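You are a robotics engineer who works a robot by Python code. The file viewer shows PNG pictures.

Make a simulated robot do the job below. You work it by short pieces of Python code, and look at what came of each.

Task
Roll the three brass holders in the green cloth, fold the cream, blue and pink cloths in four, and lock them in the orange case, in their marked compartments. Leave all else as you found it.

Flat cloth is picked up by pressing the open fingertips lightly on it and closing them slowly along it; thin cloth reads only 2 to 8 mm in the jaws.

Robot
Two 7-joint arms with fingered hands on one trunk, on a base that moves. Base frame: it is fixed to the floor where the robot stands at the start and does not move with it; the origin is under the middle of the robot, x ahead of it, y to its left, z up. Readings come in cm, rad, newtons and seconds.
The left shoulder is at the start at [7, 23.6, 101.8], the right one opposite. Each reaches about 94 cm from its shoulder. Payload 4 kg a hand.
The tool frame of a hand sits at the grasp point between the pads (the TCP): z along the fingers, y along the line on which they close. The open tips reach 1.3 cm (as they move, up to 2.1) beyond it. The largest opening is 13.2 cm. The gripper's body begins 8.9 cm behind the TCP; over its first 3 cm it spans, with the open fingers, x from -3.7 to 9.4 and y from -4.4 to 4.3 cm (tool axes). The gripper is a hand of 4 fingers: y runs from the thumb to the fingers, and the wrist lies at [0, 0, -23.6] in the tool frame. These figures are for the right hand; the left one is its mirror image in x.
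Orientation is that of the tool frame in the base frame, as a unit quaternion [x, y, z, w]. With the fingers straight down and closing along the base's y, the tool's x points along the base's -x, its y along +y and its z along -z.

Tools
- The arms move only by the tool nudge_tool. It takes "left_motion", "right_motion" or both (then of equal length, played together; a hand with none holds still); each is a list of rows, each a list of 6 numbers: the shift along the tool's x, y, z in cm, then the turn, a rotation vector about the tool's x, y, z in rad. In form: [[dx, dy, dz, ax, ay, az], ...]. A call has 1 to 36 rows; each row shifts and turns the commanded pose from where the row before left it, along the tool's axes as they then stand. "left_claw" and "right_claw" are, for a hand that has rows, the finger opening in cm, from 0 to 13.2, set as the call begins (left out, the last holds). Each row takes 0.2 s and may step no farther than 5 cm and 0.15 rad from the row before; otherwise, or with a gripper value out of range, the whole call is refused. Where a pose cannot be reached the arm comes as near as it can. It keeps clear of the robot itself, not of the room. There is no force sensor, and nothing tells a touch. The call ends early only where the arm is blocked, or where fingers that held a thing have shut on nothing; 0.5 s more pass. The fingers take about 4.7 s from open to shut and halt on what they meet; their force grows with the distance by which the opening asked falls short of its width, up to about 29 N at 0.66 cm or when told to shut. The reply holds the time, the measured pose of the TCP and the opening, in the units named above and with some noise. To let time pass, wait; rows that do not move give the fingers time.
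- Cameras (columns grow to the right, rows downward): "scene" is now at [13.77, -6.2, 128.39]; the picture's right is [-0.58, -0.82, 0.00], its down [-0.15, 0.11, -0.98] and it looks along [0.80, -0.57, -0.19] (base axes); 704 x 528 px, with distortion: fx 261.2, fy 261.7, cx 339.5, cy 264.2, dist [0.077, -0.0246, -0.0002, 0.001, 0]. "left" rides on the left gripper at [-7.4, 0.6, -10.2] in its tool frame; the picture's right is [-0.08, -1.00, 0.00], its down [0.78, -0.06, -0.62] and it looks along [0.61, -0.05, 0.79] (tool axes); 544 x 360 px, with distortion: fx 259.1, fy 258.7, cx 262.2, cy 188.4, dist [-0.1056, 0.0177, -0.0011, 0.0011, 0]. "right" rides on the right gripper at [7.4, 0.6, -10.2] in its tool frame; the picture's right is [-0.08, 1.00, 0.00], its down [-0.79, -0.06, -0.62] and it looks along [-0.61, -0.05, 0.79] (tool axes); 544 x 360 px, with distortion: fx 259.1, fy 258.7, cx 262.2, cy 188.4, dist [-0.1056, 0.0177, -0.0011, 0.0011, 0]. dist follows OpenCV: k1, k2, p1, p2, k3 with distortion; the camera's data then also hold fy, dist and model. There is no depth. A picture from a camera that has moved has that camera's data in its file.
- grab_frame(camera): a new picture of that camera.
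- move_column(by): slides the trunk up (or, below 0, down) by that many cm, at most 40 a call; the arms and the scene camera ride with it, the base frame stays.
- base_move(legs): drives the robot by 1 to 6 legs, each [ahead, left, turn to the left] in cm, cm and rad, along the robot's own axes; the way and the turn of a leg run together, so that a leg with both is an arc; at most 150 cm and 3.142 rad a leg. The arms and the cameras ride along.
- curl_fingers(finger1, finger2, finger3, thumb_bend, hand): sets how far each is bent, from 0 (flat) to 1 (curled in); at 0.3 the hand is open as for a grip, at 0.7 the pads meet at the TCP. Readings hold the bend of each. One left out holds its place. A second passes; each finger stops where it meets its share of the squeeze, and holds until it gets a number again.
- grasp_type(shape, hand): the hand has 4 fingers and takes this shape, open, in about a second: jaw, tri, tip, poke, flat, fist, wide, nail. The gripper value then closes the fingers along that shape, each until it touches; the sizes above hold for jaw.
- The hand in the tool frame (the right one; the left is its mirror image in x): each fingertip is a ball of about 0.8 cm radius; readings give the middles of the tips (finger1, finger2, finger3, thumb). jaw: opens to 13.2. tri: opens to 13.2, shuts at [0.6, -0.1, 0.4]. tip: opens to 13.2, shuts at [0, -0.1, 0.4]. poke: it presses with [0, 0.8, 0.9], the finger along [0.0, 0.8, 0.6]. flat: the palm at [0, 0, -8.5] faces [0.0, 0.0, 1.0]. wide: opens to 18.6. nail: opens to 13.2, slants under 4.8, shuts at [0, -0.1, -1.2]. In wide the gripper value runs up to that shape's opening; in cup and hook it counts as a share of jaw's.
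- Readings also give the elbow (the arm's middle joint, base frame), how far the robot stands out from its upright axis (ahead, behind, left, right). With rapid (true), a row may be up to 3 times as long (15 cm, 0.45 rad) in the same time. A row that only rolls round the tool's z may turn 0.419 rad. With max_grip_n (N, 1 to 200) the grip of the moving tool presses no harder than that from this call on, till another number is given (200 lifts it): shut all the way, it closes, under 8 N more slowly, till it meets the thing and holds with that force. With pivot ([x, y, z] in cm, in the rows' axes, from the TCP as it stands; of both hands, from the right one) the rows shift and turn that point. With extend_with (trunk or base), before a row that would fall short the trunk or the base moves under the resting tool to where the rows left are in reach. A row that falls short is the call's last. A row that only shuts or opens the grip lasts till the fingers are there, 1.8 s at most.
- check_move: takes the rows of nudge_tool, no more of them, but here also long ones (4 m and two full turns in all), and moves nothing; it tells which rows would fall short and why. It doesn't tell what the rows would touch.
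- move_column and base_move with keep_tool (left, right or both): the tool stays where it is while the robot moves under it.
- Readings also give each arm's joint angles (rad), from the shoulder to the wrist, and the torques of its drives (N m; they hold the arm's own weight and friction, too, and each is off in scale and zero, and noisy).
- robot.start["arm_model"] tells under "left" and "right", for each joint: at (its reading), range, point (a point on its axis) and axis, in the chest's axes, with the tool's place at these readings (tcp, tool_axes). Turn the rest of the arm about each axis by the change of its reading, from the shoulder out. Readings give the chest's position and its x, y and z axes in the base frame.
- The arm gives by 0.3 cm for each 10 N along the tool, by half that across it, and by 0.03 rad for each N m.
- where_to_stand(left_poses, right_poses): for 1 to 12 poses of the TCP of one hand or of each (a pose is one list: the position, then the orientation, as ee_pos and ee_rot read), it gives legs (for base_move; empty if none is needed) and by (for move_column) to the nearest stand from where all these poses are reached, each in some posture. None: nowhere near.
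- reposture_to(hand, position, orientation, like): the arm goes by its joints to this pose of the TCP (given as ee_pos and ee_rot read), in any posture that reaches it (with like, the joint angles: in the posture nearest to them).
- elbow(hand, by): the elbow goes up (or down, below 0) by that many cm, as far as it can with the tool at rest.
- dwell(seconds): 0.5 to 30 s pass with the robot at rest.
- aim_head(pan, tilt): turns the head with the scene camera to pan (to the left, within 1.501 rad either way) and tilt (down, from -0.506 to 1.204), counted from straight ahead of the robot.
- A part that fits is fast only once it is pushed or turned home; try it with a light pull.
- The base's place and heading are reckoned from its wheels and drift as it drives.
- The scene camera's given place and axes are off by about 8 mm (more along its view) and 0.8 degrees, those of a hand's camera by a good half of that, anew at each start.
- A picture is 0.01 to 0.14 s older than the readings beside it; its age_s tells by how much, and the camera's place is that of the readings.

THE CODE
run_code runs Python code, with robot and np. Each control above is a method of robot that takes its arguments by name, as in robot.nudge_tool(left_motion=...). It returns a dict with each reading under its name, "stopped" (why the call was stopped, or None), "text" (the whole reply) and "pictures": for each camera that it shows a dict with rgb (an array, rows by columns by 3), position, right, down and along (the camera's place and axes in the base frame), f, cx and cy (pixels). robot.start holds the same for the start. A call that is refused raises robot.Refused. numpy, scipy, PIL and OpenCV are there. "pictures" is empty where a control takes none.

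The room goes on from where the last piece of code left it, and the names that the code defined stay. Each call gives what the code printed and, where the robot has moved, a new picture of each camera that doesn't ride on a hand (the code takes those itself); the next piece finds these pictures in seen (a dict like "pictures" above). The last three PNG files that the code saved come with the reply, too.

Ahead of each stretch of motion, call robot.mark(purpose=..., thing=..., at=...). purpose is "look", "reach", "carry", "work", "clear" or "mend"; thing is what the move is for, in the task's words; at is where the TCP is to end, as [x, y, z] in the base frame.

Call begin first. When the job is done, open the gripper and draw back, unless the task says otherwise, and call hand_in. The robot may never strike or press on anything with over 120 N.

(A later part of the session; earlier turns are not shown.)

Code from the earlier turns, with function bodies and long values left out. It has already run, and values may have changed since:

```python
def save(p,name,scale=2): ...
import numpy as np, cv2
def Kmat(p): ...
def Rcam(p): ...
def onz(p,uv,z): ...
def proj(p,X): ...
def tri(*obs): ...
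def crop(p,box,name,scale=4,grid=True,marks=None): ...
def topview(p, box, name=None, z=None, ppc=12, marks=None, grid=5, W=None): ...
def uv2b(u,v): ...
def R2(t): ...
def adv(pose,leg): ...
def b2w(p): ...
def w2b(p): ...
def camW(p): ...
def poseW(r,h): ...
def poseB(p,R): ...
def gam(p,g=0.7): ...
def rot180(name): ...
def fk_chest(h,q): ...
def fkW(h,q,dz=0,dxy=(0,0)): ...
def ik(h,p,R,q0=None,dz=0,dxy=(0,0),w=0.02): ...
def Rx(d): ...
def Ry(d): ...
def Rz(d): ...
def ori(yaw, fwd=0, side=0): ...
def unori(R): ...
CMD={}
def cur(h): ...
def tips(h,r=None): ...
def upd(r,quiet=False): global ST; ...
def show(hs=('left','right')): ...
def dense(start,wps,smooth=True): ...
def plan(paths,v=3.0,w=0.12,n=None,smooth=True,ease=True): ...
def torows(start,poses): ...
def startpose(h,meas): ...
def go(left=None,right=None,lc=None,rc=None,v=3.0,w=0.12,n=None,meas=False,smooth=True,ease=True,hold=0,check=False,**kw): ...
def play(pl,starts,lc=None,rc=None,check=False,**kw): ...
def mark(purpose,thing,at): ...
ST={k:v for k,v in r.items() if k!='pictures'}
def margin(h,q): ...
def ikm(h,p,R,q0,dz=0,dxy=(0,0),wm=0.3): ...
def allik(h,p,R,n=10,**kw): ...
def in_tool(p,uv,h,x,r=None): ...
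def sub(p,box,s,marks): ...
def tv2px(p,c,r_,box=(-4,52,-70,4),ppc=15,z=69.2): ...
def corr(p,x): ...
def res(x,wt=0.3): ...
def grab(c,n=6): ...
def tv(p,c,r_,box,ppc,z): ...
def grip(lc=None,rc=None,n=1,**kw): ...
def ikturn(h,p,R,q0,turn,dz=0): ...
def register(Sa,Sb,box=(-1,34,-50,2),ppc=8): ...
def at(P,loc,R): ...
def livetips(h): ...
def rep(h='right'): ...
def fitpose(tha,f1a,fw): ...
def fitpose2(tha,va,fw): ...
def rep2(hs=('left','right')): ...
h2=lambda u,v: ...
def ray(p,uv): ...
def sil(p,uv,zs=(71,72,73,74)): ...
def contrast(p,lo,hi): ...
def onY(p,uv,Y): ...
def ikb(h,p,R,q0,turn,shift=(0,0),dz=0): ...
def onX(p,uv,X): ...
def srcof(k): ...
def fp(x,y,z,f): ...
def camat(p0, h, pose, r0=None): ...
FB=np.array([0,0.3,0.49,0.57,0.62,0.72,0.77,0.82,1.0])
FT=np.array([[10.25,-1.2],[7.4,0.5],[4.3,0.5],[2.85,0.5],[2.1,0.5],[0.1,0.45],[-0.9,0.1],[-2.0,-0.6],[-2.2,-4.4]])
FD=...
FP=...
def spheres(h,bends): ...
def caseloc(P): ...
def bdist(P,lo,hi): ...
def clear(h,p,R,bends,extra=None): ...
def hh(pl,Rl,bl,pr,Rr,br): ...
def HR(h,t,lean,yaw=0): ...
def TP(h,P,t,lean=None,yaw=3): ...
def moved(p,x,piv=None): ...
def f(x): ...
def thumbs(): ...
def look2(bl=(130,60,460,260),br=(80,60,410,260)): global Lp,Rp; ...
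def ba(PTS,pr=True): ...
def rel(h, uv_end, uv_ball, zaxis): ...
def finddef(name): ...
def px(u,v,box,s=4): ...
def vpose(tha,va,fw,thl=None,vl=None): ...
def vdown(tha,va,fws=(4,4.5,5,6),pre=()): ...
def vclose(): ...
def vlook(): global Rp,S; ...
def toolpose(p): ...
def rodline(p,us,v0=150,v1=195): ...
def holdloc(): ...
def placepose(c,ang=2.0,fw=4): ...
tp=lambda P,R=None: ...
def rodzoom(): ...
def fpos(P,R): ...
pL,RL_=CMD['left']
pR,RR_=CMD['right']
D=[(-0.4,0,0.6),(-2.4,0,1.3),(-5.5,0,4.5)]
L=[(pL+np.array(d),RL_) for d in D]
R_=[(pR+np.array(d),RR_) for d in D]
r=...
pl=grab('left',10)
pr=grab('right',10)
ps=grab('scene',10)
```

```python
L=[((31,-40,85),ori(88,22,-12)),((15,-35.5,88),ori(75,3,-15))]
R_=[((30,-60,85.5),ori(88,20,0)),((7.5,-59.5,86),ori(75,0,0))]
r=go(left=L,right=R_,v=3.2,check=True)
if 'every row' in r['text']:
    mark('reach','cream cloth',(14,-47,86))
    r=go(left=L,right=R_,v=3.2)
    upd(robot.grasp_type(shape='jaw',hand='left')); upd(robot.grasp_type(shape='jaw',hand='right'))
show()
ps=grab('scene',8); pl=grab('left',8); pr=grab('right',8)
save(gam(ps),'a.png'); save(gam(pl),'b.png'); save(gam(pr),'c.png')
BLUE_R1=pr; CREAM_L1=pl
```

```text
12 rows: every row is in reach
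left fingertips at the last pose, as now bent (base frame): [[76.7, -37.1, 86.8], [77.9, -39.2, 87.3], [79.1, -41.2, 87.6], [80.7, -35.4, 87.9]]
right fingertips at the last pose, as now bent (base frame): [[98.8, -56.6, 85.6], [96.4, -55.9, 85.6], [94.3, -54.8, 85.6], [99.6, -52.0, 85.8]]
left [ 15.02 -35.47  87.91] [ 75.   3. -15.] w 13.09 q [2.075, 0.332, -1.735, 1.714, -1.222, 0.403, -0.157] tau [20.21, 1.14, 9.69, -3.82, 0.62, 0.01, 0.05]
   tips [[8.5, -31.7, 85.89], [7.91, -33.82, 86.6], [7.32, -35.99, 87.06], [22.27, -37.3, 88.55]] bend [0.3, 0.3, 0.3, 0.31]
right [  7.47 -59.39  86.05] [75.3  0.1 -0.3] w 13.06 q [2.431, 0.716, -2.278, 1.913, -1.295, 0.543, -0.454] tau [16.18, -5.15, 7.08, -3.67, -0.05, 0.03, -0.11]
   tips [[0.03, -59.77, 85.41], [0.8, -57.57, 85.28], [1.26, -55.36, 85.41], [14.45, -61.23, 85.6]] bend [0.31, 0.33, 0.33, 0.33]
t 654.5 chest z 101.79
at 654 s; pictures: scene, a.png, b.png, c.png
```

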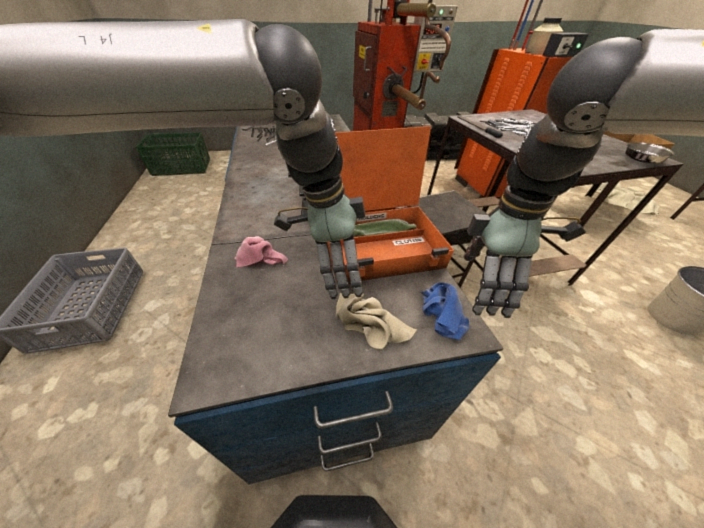

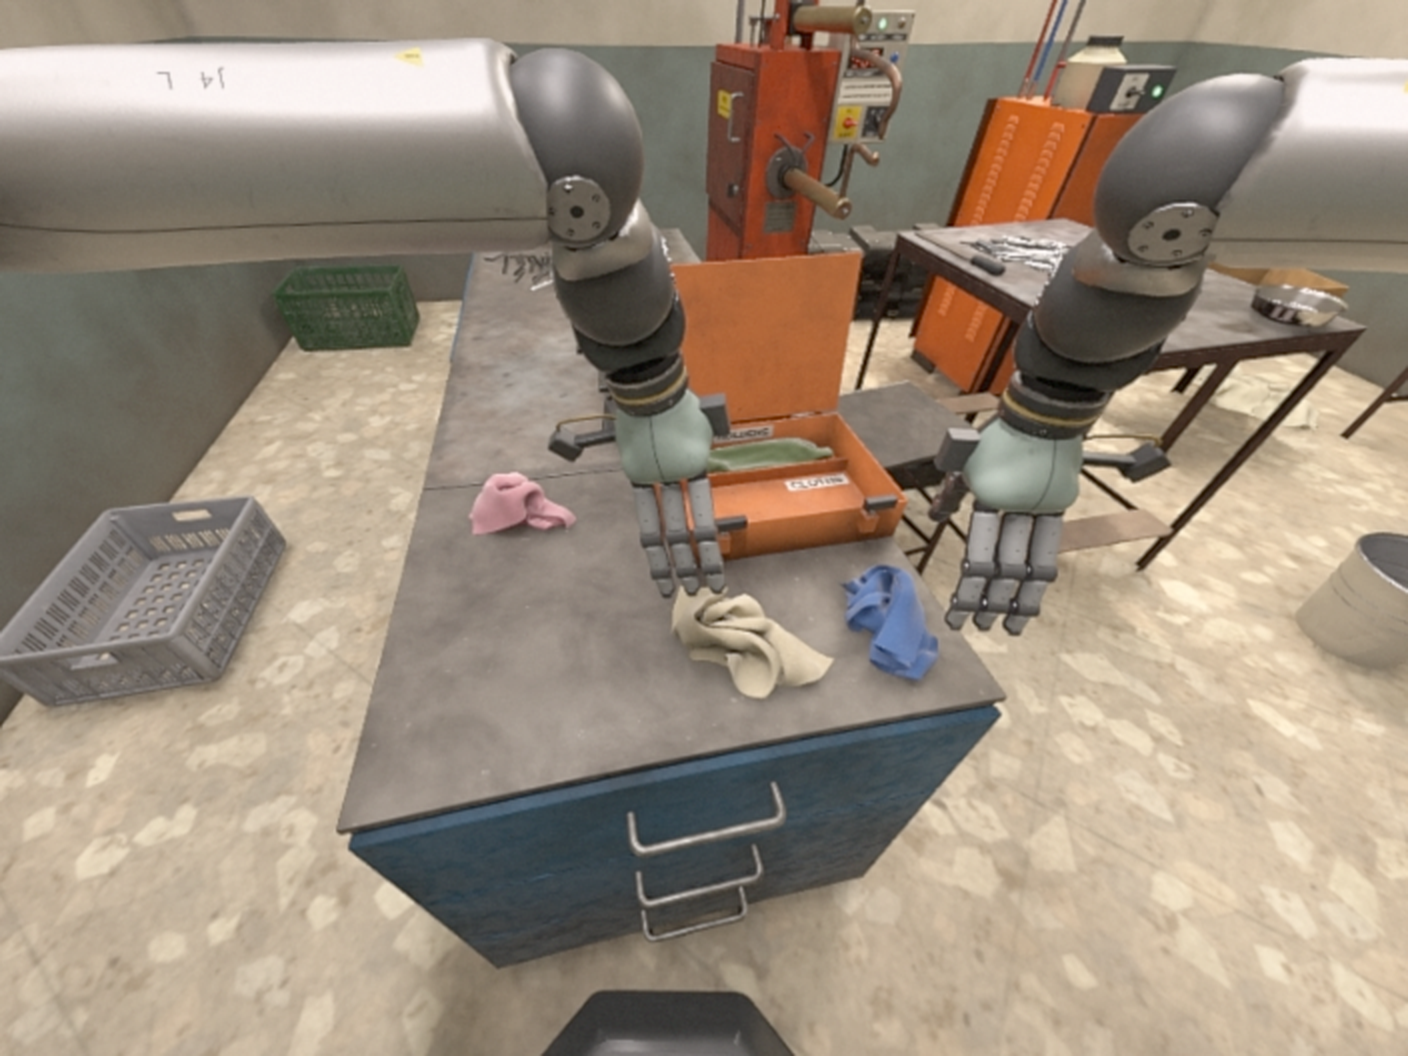

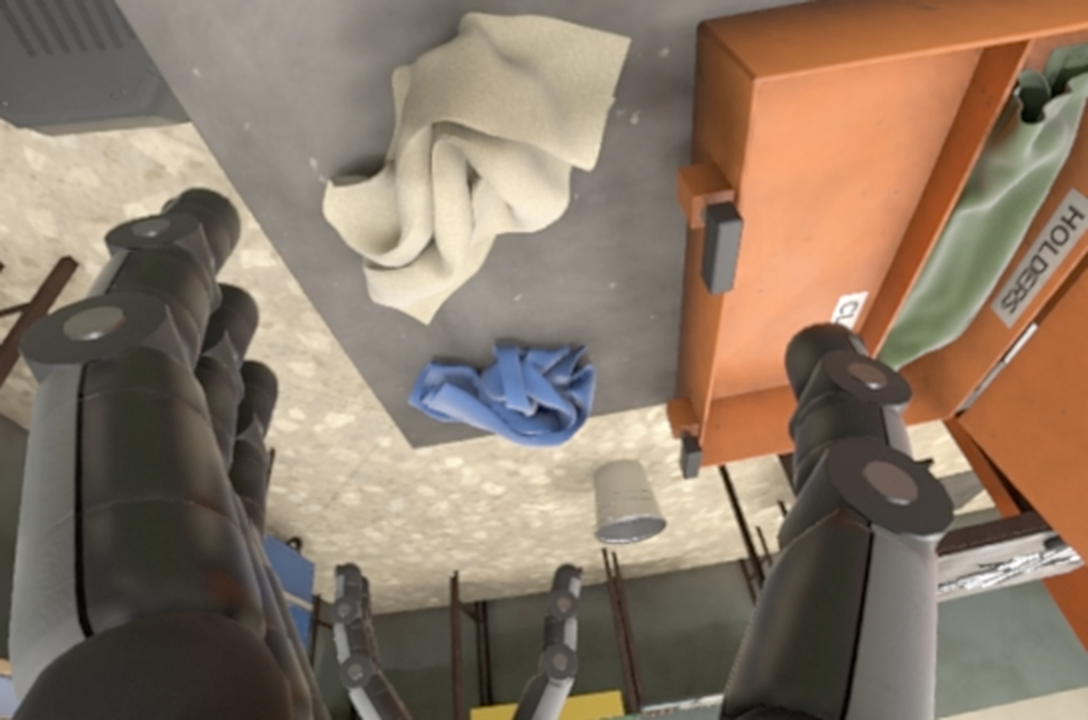

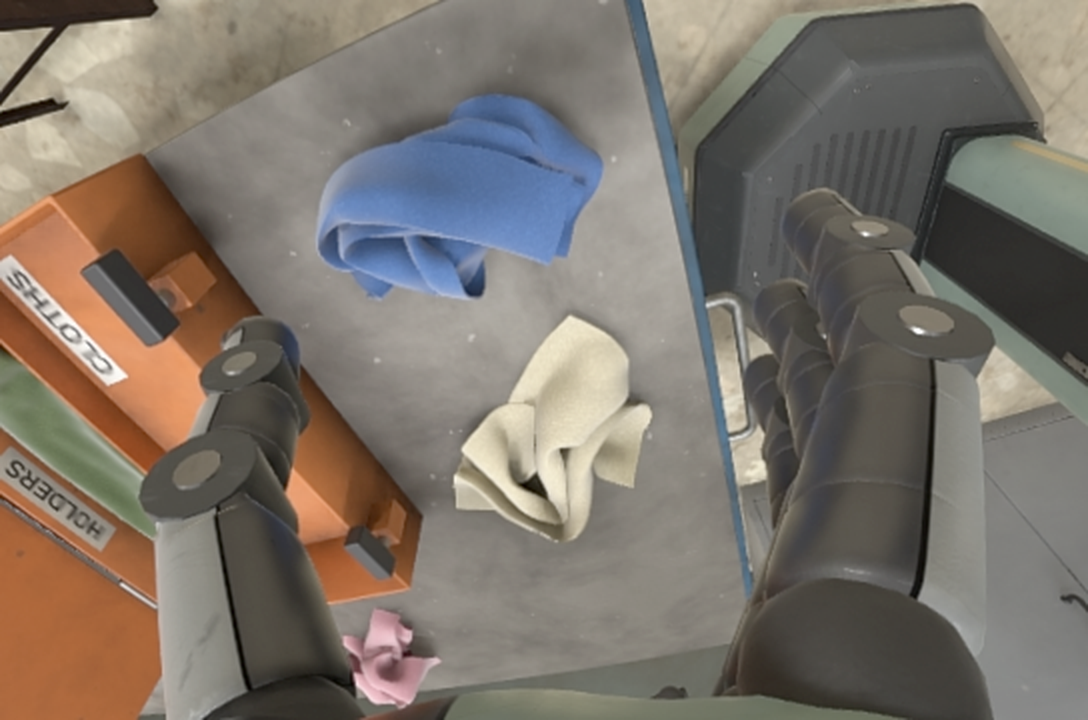

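```python
crop(pl,(150,0,330,170),'a.png',scale=6)
crop(pr,(215,145,340,285),'b.png',scale=8)
crop(ps,(325,280,430,360),'c.png',scale=10)
```

```text
at 654 s; pictures: a.png, b.png, c.png
```

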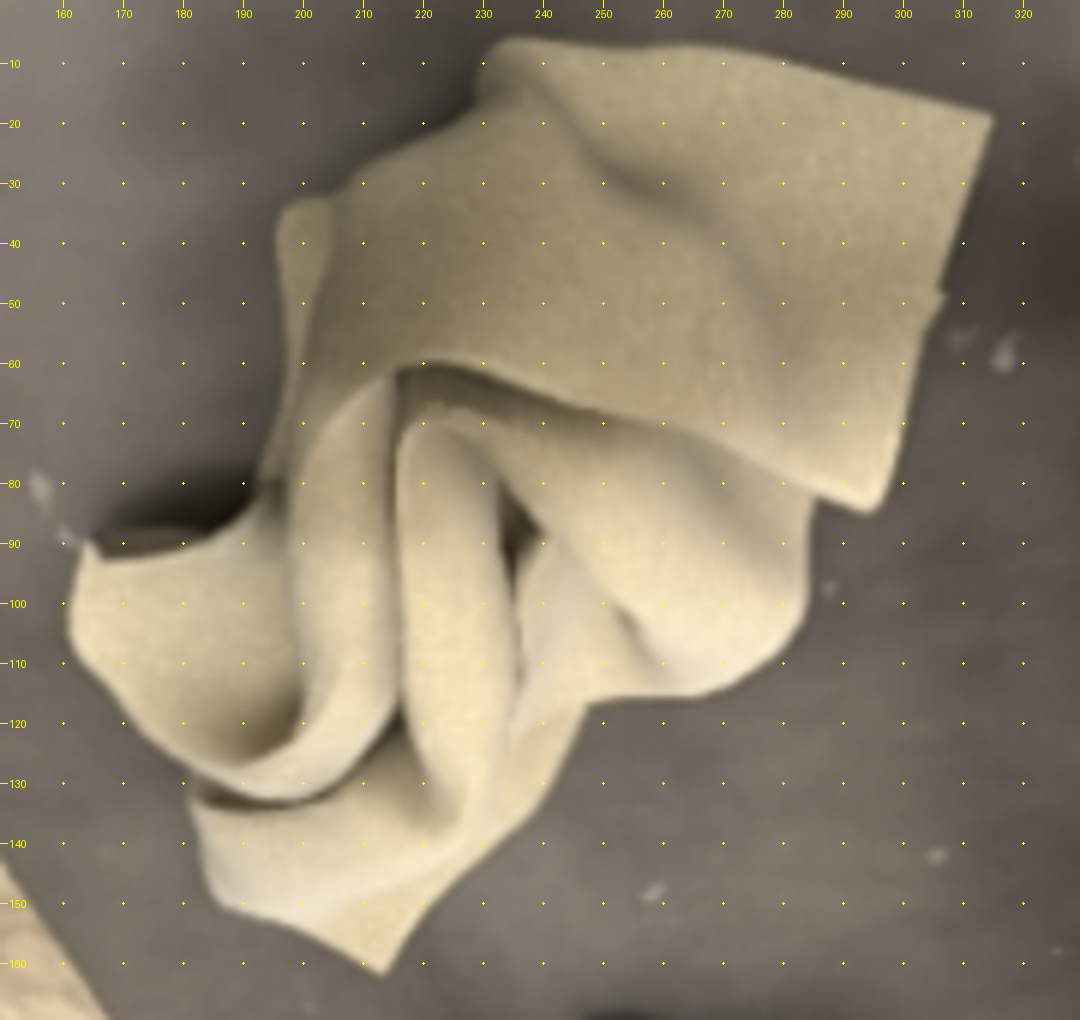

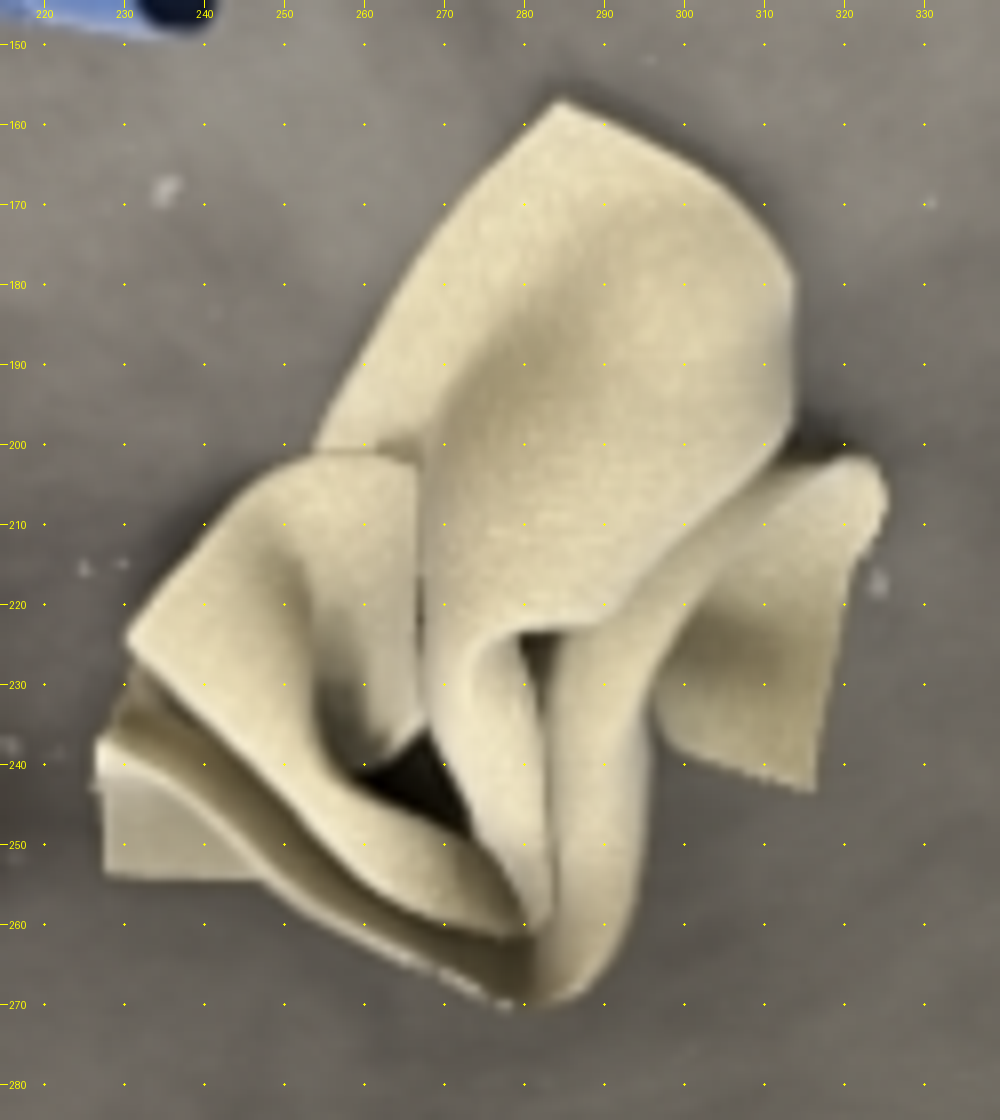

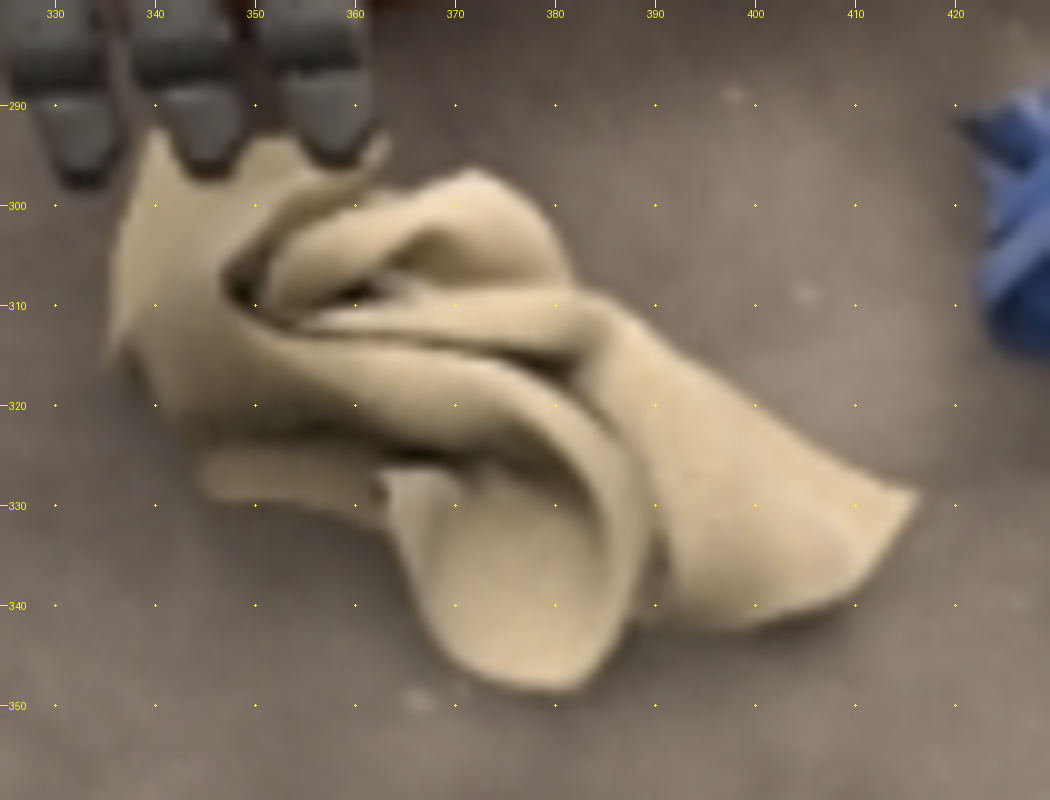

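```python
print('A near right',tri((pl,(213.5,162)),(pr,(284.5,157)),(ps,(416.5,328.7))))
print('B far left',tri((pl,(315,19)),(pr,(227.7,254.3)),(ps,(340,292.5))))
print('C upright',tri((pl,(164,89.5)),(pr,(316.5,243.3)),(ps,(362.5,326.5))))
print('C hem near',tri((pl,(161,105)),(pr,(325,207)),(ps,(381,348))))
print('C hem far',tri((pl,(192,84)),(pr,(297,236)),(ps,(371,327))))
print('C hem far2',tri((pr,(297,236)),(ps,(371,327))))
print('fold end',tri((pl,(295,85)),(pr,(226.5,237)),(ps,(363,293.5))))
print('top',tri((pl,(215,62)),(pr,(281,270))))
```

```text
A near right (array([  7.67, -50.64,  70.96]), [1.7, 1.7, 0.5])
B far left (array([ 21.74, -35.63,  70.14]), [0.8, 0.4, 0.1])
C upright (array([  7.39, -37.78,  74.18]), [7.2, 4.0, 3.9])
C hem near (array([  4.65, -41.14,  70.61]), [3.7, 1.7, 1.2])
C hem far (array([  9.15, -39.28,  72.4 ]), [9.0, 3.5, 4.4])
C hem far2 (array([  9.04, -39.97,  73.1 ]), [3.3, 2.1])
fold end (array([ 19.22, -41.11,  71.67]), [0.9, 0.9, 0.3])
top (array([ 12.67, -35.59,  75.16]), [4.2, 2.4])
at 654 s; pictures: none, as the robot has not moved
```

```python
a=(pl,(164,89.5)); b=(pr,(316.5,243.3)); c=(ps,(362.5,326.5))
print(tri(a,b),tri(a,c),tri(b,c))
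for z in (70.2,71,72,73,74,75):
    P=onz(pr,b[1],z); print(P.round(1),proj(pl,P).round(1),proj(ps,P).round(1))
for z in (70.2,71,72,73,74,75):
    P=onz(pl,a[1],z); print(P.round(1),proj(pr,P).round(1),proj(ps,P).round(1))
crop(gam(pl,0.5),(150,60,220,140),'a.png',scale=12)
```

```text
(array([  6.99, -37.68,  73.58]), [2.8, 1.9]) (array([  7.43, -37.31,  75.23]), [5.6, 2.2]) (array([  7.66, -38.11,  74.21]), [4.2, 2.8])
[  7.5 -33.6  70.2] [[160.1  30.5]] [[342.8 342.9]]
[  7.5 -34.6  71. ] [[162.3  44.7]] [[347.4 340.5]]
[  7.4 -35.9  72. ] [[165.2  62.4]] [[353.2 337.5]]
[  7.3 -37.1  73. ] [[168.1  79.9]] [[359.2 334.4]]
[  7.2 -38.3  74. ] [[171.   97.2]] [[365.3 331.3]]
[  7.1 -39.6  75. ] [[174.  114.3]] [[371.6 328.1]]
[  5.4 -39.4  70.2] [[323.4 215.2]] [[370.7 347.8]]
[  5.7 -38.9  71. ] [[322.7 221.7]] [[368.8 344.8]]
[  6.1 -38.4  72. ] [[321.8 229.9]] [[366.4 341. ]]
[  6.5 -37.9  73. ] [[320.9 238.3]] [[363.9 337.1]]
[  6.9 -37.4  74. ] [[319.9 246.9]] [[361.5 333.2]]
[  7.3 -36.9  75. ] [[318.9 255.6]] [[358.9 329.2]]
at 654 s; pictures: a.png
```

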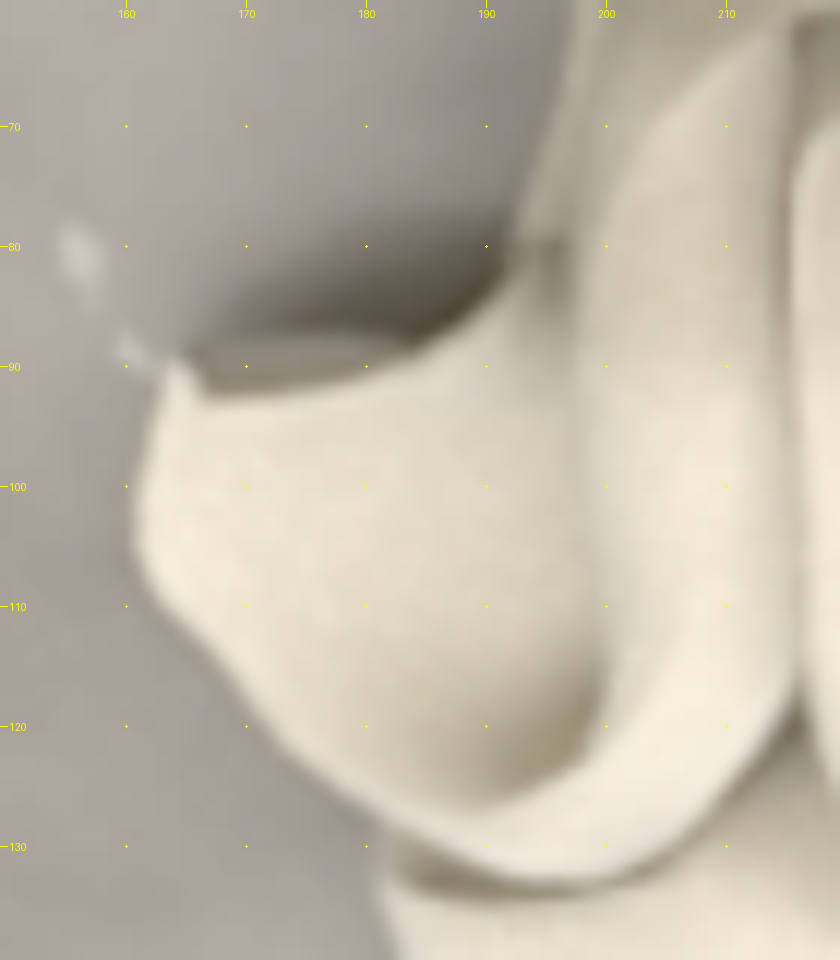

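```python
mark('reach','cream cloth',(8,-38.2,72.8))
r=robot.base_move(legs=[[0,0,0.27]]); upd(r); CMD.clear()
show(); print(ST['robot x, y, heading'])
ps=grab('scene',8); pl=grab('left',8); pr=grab('right',8)
save(gam(ps),'a.png'); save(gam(pl),'b.png'); save(gam(pr),'c.png')
C=np.array([7.1,-37.9,73.7]); print(proj(ps,C),proj(pl,C),proj(pr,C))
```

```text
left [ 16.28 -21.77  87.96] [ 89.6   6.7 -13.8] w 13.09 q [2.075, 0.333, -1.735, 1.716, -1.222, 0.403, -0.157] tau [19.92, 0.23, 9.28, -3.94, 0.53, 0.11, -0.04]
   tips [[9.01, -19.82, 85.94], [8.99, -22.03, 86.65], [8.98, -24.27, 87.11], [23.76, -21.67, 88.6]] bend [0.3, 0.3, 0.3, 0.31]
right [ 15.22 -46.92  86.08] [90.1  0.2 -0.3] w 13.18 q [2.431, 0.716, -2.278, 1.911, -1.295, 0.543, -0.456] tau [15.89, -5.1, 7.56, -3.75, 0.08, 0.0, -0.17]
   tips [[7.87, -49.23, 85.55], [7.82, -46.93, 85.58], [7.88, -44.65, 85.56], [22.74, -46.92, 85.84]] bend [0.3, 0.3, 0.29, 0.3]
t 655.9 chest z 101.79
[47.44, -79.8, 1.226]
[[421.96 347.29]] [[167.33 174.76]] [[343.99 171.4 ]]
at 656 s; pictures: scene, a.png, b.png, c.png
```

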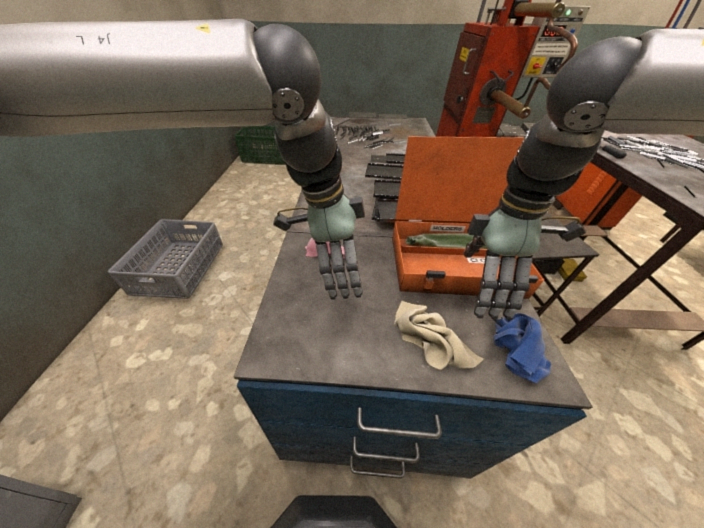

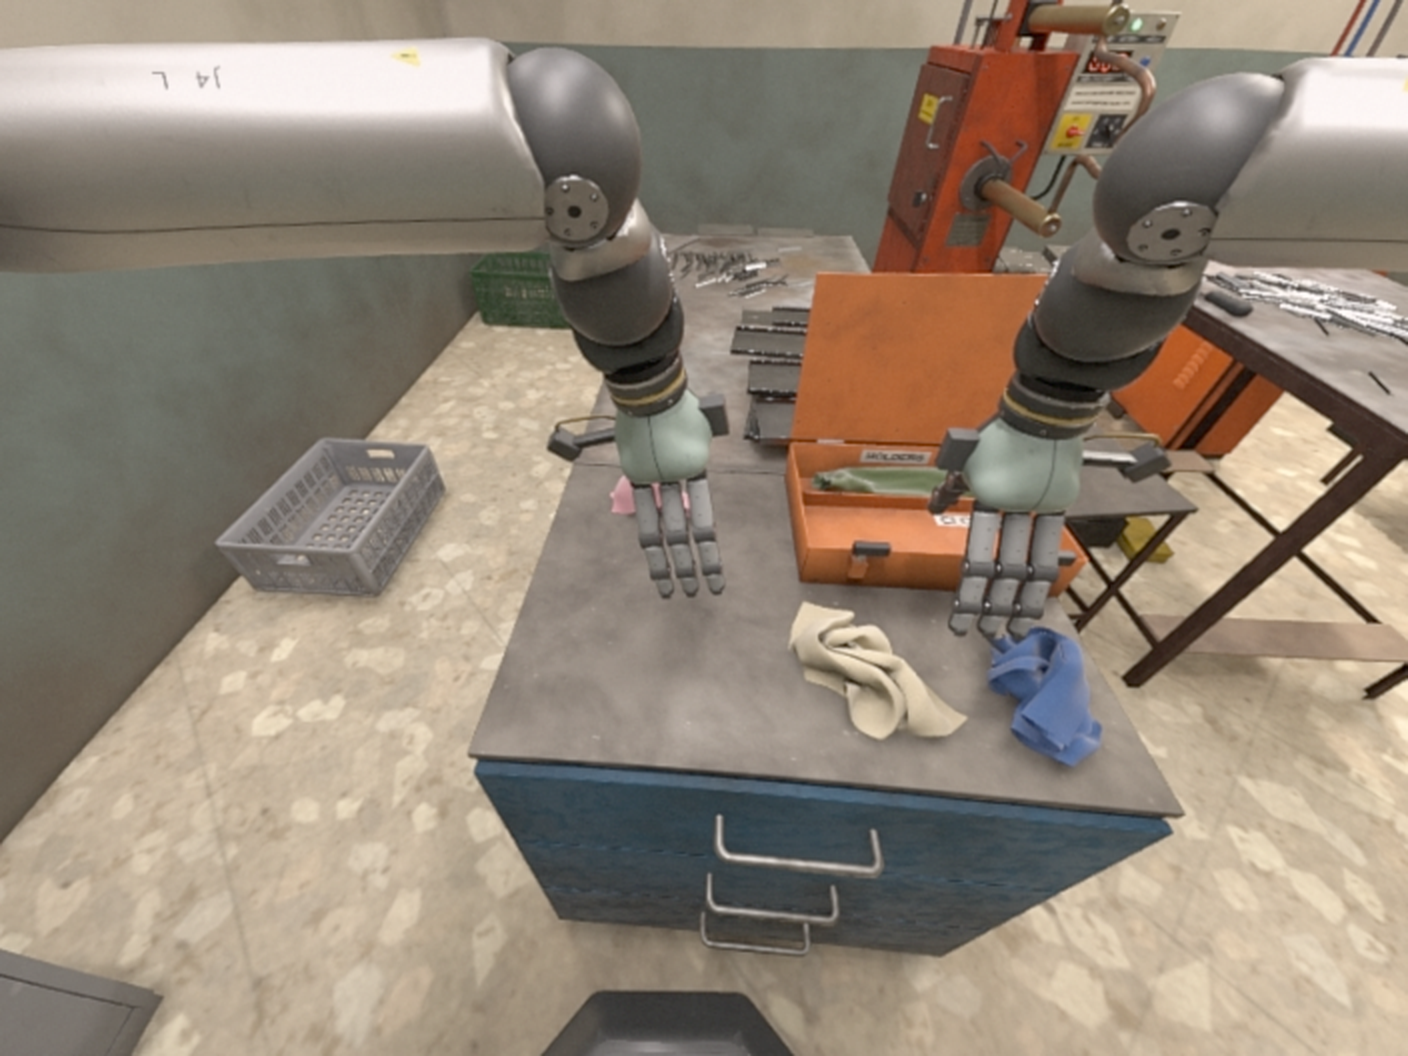

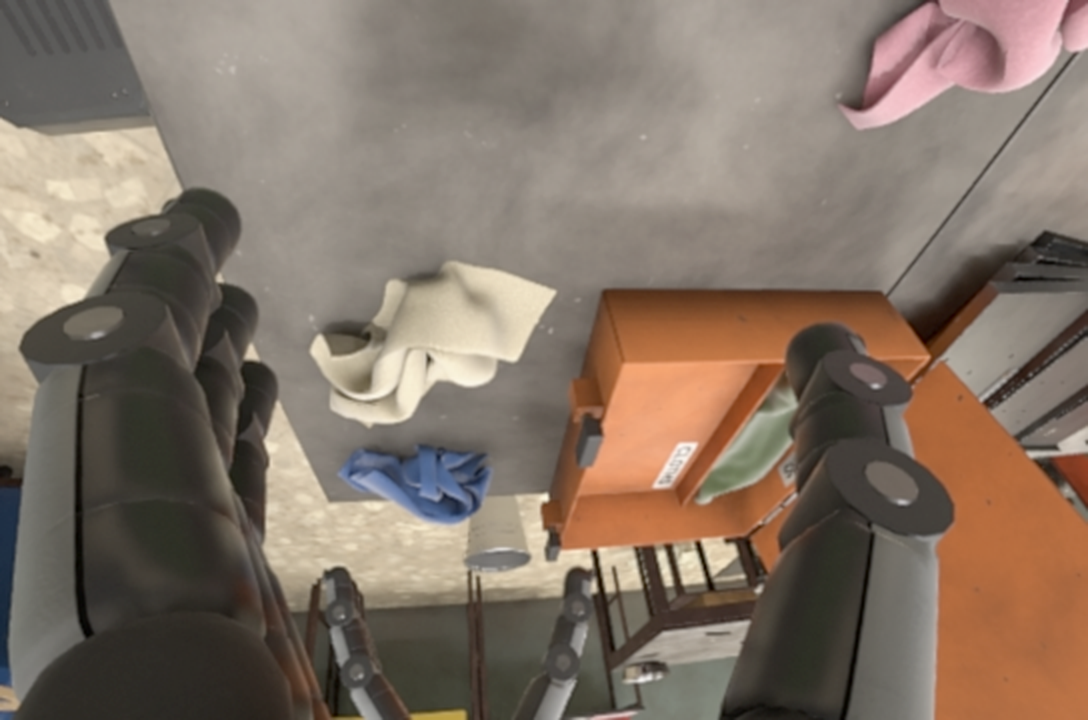

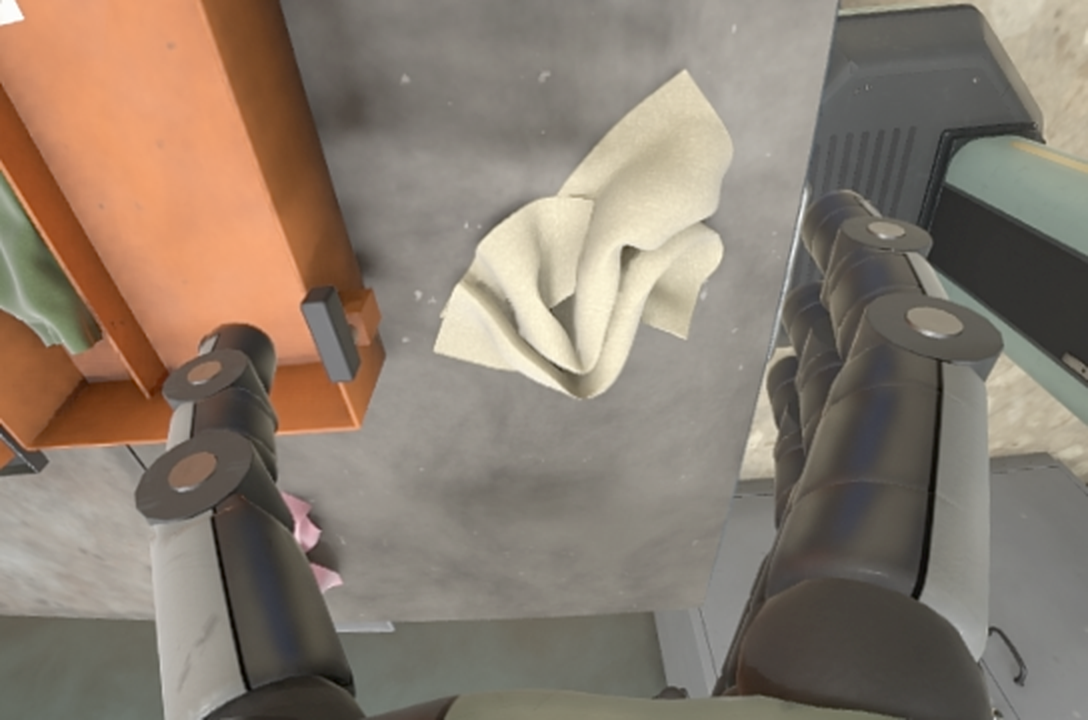

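```python
print(tri((pr,(343.7,169)),(pl,(165,176.5))))
RG=ori(-5,25,0); G=np.array([7.75,-38.25,72.75])
pre=G-RG[:,2]*5
w=[((10,-42,82.5),ori(40,12,0)),(pre,RG)]
r=go(right=w,check=True); r2=go(right=w+[(G,RG)],check=True)
if 'every row' in r2['text']:
    mark('reach','cream cloth',G)
    r=go(right=w,rc=3.5,w=0.13,hold=2); show(['right'])
    pr=grab('right',8); pl=grab('left',8); ps=grab('scene',8)
    crop(gam(pr),(130,40,400,300),'a.png',scale=4,marks=proj(pr,[G,C]))
    crop(gam(pl),(120,110,300,260),'b.png',scale=6,marks=proj(pl,[G,C]))
```

```text
(array([  6.96, -38.17,  73.7 ]), [1.9, 1.6])
16 rows: right hand would fall short: row 14, 15, 16 (row 14: joint 4, 5 at its end (1 is at the shoulder); short by 1.1 cm and 0.105 rad; the last pose is in reach with the trunk moved by 10.0 cm; with extend_with the robot looks for a place from which the rows are in reach)
right fingertips at the last pose, as now bent (base frame): [[70.3, -45.2, 76.1], [71.3, -43.4, 77.1], [72.4, -41.6, 78.0], [84.5, -50.6, 76.7]]
17 rows: right hand would fall short: row 13, 14, 15 (row 13: joint 4, 5 at its end (1 is at the shoulder); short by 1.1 cm and 0.105 rad; another posture of the arm reaches the last pose; with extend_with the robot looks for a place from which the rows are in reach)
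right fingertips at the last pose, as now bent (base frame): [[71.2, -43.2, 71.6], [72.2, -41.4, 72.5], [73.2, -39.6, 73.5], [85.4, -48.6, 72.2]]
at 656 s; pictures: scene
```

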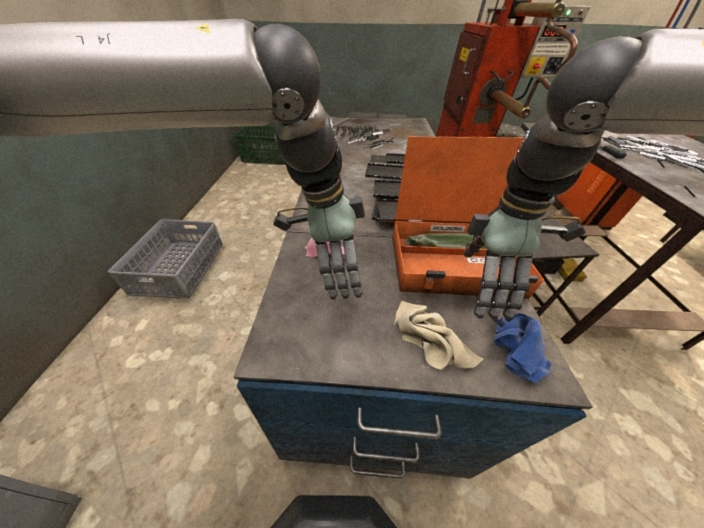

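```python
print(finddef('fkW')[-1][1])
qR=np.array(ST['right_joint angles']); qL=np.array(ST['left_joint angles'])
tests=[('right',pre,RG),('right',G,RG),
('right',(14,-28,104),ori(90,0,30)),('right',(14,-28,104),ori(90,30,30)),('right',(14,-28,104),ori(90,0,60)),
('left',(14,-20,82),ori(90,0,-60)),('left',(14,-20,82),ori(90,0,-80)),('left',(10,-22,82),ori(90,40,-70)),
('left',(14,-6,97),ori(90,0,-25)),('right',(14,-28,97),ori(90,0,25)),
('left',(27,-6,78),ori(90,0,-25)),('right',(27,-28,78),ori(90,0,25)),
('left',(10,-6,73),ori(90,45,-20)),('right',(10,-28,73),ori(90,45,20)),
('right',(16,-17,71),ori(0,0,0)),('right',(33,-50,88),ori(0,0,0)),('right',(33,-50,73),ori(0,0,-50)),('right',(33,-50,73),ori(0,0,50)),
('left',(37,-10,73),ori(90,25,0)),('right',(52,-51,99),ori(90,70,0))]
for h,p,R in tests:
    out=[]
    for dz in (0,10,16):
        q,e=ikm(h,np.array(p,float),R,qR if h=='right' else qL,dz=dz); out.append('e%.1f m%.2f'%(e,margin(h,q)))
    print(h,np.round(p,0),unori(R),out)
```

```text
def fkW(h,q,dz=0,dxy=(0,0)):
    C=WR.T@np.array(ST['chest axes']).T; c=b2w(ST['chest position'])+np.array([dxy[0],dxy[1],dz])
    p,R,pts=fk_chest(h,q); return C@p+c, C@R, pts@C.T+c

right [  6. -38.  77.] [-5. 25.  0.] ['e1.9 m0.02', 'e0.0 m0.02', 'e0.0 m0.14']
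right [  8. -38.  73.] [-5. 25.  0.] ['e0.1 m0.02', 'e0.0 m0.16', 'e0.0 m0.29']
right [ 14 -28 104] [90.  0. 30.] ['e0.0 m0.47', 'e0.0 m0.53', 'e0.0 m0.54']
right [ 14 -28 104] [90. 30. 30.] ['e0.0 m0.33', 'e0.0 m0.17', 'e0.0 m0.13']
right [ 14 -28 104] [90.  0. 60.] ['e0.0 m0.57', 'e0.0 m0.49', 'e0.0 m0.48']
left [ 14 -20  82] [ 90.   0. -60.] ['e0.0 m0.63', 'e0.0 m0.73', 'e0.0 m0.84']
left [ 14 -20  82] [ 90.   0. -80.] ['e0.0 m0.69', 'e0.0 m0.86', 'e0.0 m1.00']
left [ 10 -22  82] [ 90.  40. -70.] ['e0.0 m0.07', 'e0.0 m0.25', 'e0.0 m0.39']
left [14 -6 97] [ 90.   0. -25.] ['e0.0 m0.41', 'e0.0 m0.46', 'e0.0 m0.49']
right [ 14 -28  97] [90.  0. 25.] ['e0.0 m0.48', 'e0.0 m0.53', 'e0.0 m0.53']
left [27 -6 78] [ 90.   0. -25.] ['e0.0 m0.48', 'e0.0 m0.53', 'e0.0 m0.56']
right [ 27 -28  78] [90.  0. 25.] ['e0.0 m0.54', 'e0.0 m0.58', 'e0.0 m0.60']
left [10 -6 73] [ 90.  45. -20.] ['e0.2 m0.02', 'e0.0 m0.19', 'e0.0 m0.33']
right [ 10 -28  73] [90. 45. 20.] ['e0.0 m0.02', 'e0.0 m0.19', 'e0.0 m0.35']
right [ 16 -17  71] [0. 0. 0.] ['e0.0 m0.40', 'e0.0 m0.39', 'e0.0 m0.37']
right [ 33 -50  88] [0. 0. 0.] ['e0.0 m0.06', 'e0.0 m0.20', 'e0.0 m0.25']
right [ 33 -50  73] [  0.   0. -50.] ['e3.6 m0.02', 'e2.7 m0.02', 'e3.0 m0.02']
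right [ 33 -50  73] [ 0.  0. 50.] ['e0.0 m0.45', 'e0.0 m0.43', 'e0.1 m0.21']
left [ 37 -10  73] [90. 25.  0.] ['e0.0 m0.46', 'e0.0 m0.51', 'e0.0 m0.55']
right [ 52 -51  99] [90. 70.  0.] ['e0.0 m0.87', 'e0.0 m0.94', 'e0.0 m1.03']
at 656 s; pictures: none, as the robot has not moved
```

```python
mark('reach','cream cloth',G)
r=robot.move_column(by=14,keep_tool='both'); upd(r); CMD.clear(); show()
w=[((10,-42,82.5),ori(40,12,0)),(pre,RG)]
r2=go(right=w+[(G,RG)],check=True)
if 'every row' in r2['text']:
    r=go(right=w,rc=3.5,w=0.13,hold=2); show(['right'])
    pr=grab('right',8); pl=grab('left',8); ps=grab('scene',8)
    crop(gam(pr),(130,40,400,300),'a.png',scale=4,marks=proj(pr,[G,C]))
    crop(gam(pl),(120,110,300,260),'b.png',scale=6,marks=proj(pl,[G,C]))
```

```text
left [ 16.3  -21.74  87.89] [ 89.6   6.8 -13.9] w 13.09 q [1.85, 0.332, -1.857, 1.77, -1.065, 0.147, -0.162] tau [21.1, 0.61, 10.19, -1.37, 0.56, 0.09, 0.05]
   tips [[9.03, -19.79, 85.87], [9.01, -22.0, 86.57], [9.0, -24.24, 87.04], [23.78, -21.64, 88.53]] bend [0.3, 0.3, 0.3, 0.31]
right [ 15.22 -46.87  86.03] [90.1  0.2 -0.2] w 13.18 q [2.168, 0.735, -2.349, 1.953, -1.091, 0.267, -0.386] tau [17.44, -3.67, 7.86, -1.98, -0.04, 0.04, -0.09]
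   tips [[7.86, -49.18, 85.5], [7.82, -46.88, 85.53], [7.88, -44.6, 85.52], [22.74, -46.87, 85.79]] bend [0.3, 0.3, 0.29, 0.3]
t 658.6 chest z 115.57
17 rows: every row is in reach
right fingertips at the last pose, as now bent (base frame): [[71.3, -43.3, 71.6], [72.3, -41.5, 72.6], [73.3, -39.6, 73.6], [85.4, -48.6, 72.2]]
right [  5.65 -38.25  77.37] [-4.9 25.   0. ] w 3.58 q [1.782, 0.539, -2.229, 2.429, -1.203, -0.696, 1.984] tau [15.22, -0.46, 5.52, 1.68, -0.2, -0.43, -0.12]
   tips [[3.95, -35.49, 76.04], [6.11, -35.69, 77.01], [8.16, -35.94, 77.88], [5.56, -40.98, 77.03]] bend [0.6, 0.59, 0.6, 0.59]
t 662.1 chest z 115.8
at 662 s; pictures: scene, a.png, b.png
```

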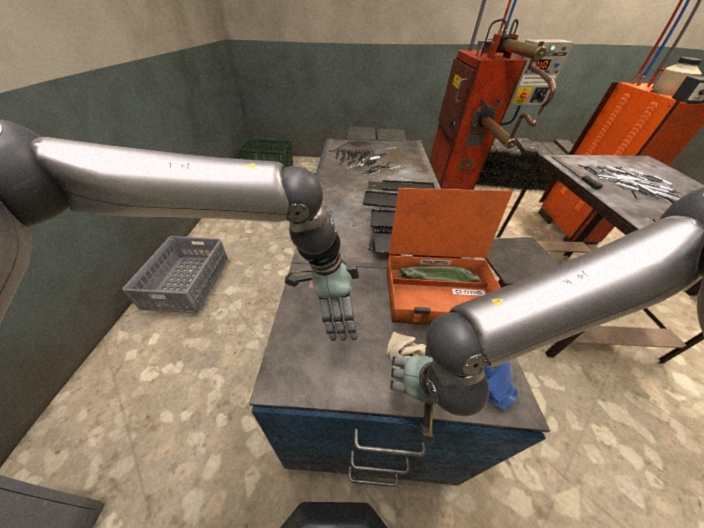

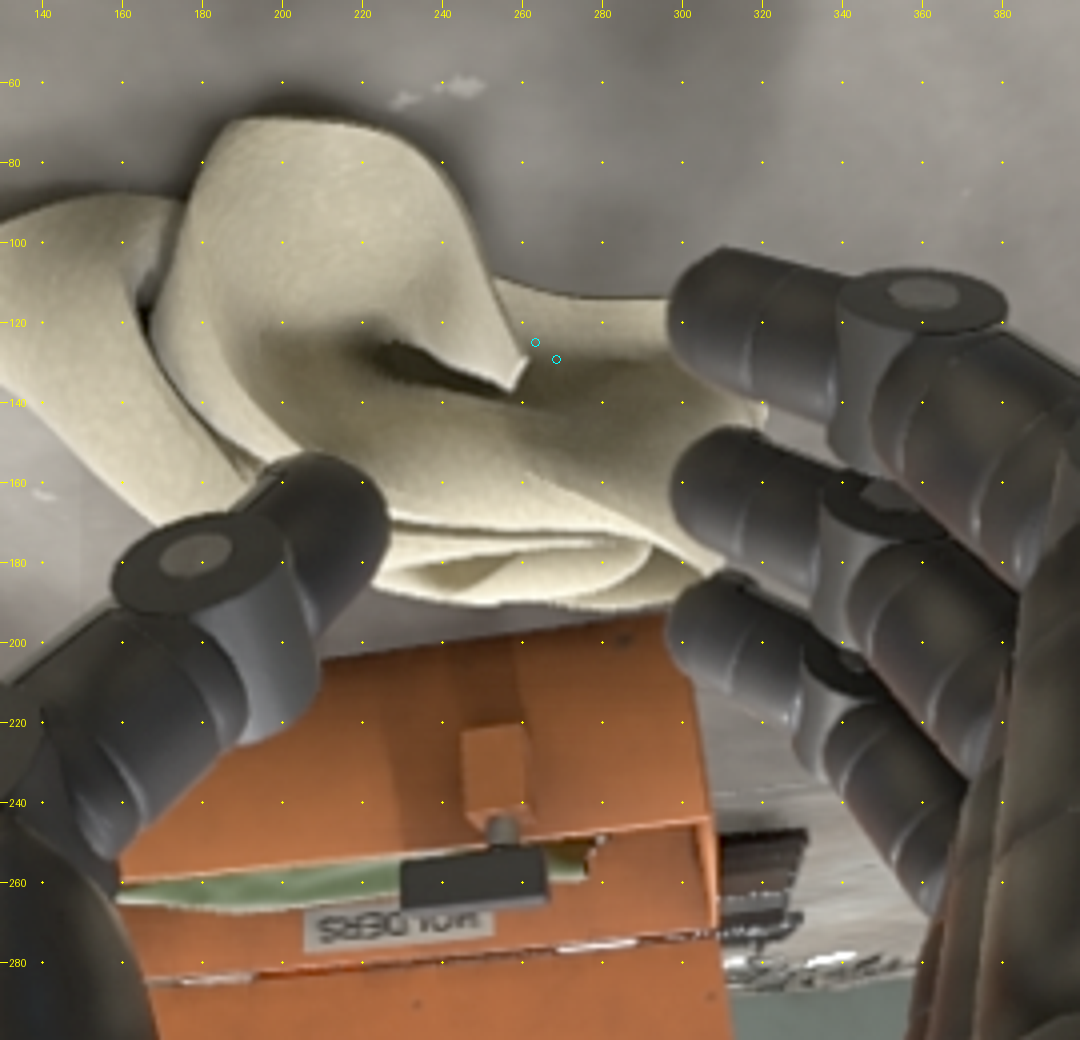

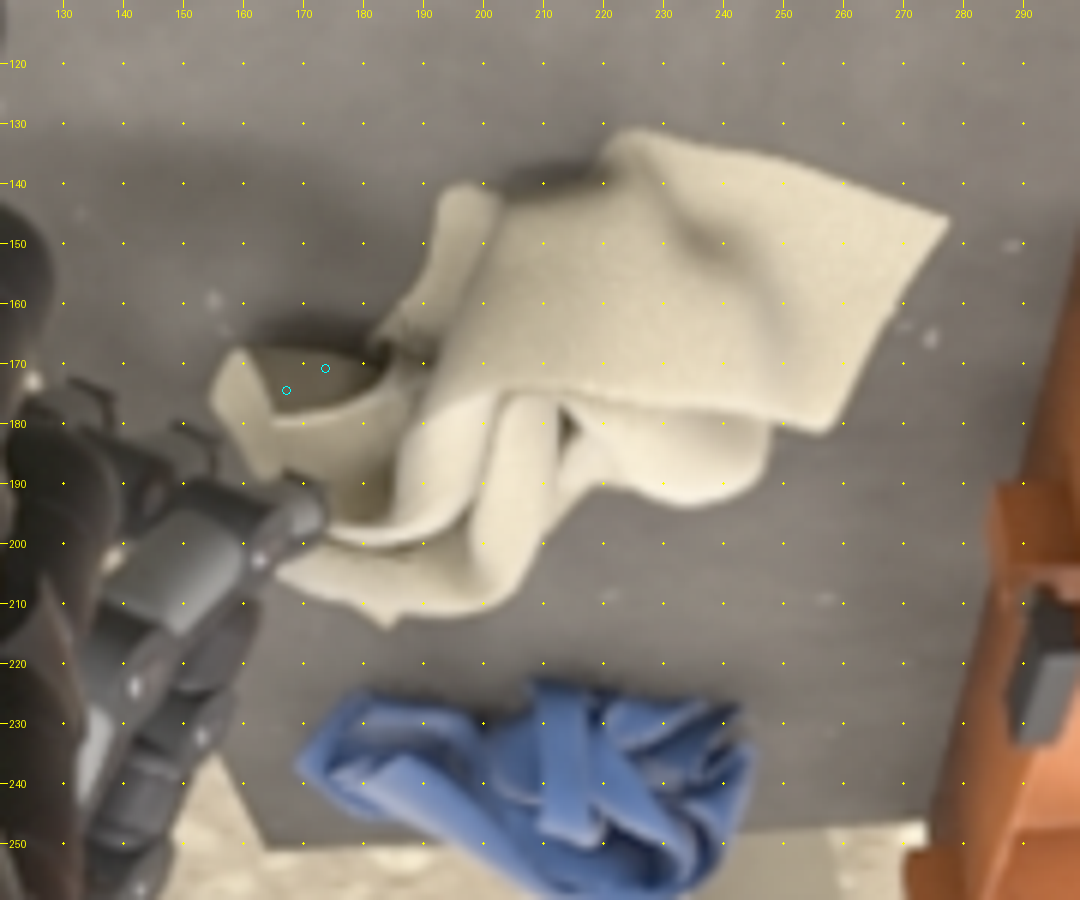

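```python
print('tip',tri((pr,(258,137)),(pl,(165,180.3))))
def curve3(pa,ua,pb,poly):
    # point on ray of pa through ua that projects nearest to the polyline in pb
    o,d=ray(pa,ua); ts=np.linspace(4,80,1500); P=o+ts[:,None]*d; uv=proj(pb,P)
    poly=np.array(poly,float); Q=np.concatenate([np.linspace(a,b,30) for a,b in zip(poly[:-1],poly[1:])])
    D=np.linalg.norm(uv[:,None]-Q[None],axis=2).min(1); i=D.argmin(); return P[i].round(2),round(float(D[i]),1)
top=[(165,180.3),(173,179),(180,176),(185,171)]
near=[(165,180.3),(163,173),(160,167.5),(157,169),(155,176)]
for u in [(248,134),(240,130),(230,125),(224,125)]: print('top',curve3(pr,u,pl,top))
for u in [(261,129),(256,117),(250,100),(243,84)]: print('near',curve3(pr,u,pl,near))
```

```text
tip (array([  6.84, -38.49,  74.27]), [1.7, 0.8])
top (array([  8.43, -39.39,  72.73]), 0.5)
top (array([  8.35, -39.91,  72.34]), 0.9)
top (array([  8.21, -40.56,  71.89]), 1.5)
top (array([  8.26, -41.  ,  71.76]), 3.1)
near (array([  6.71, -38.32,  73.91]), 0.1)
near (array([  6.44, -38.53,  73.17]), 0.0)
near (array([  6.  , -38.76,  72.17]), 0.1)
near (array([  5.23, -39.01,  71.58]), 0.7)
at 662 s; pictures: none, as the robot has not moved
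```

```python
RG=ori(-10,25,0); G=np.array([7.4,-38.75,72.9])
r=go(right=[(G,RG)],v=1.2,rc=3.2); 
r=grip(rc=0,n=7); show(['right'])
pr=grab('right',8); pl=grab('left',8)
crop(gam(pr),(130,40,400,300),'a.png',scale=4)
crop(gam(pl),(120,110,300,260),'b.png',scale=6)
```

```text
right [  7.41 -38.82  72.92] [-10.2  24.9  -0.2] w 0.0 q [1.639, 0.609, -2.218, 2.299, -1.11, -0.782, 1.857] tau [15.58, 0.04, 6.26, 1.99, 0.02, -0.51, -0.09]
   tips [[5.06, -39.71, 72.06], [8.06, -37.6, 72.11], [9.11, -40.54, 73.93], [7.51, -38.57, 72.89]] bend [0.79, 0.65, 0.8, 0.88]
t 667.1 chest z 115.72
at 667 s; pictures: scene, a.png, b.png
```

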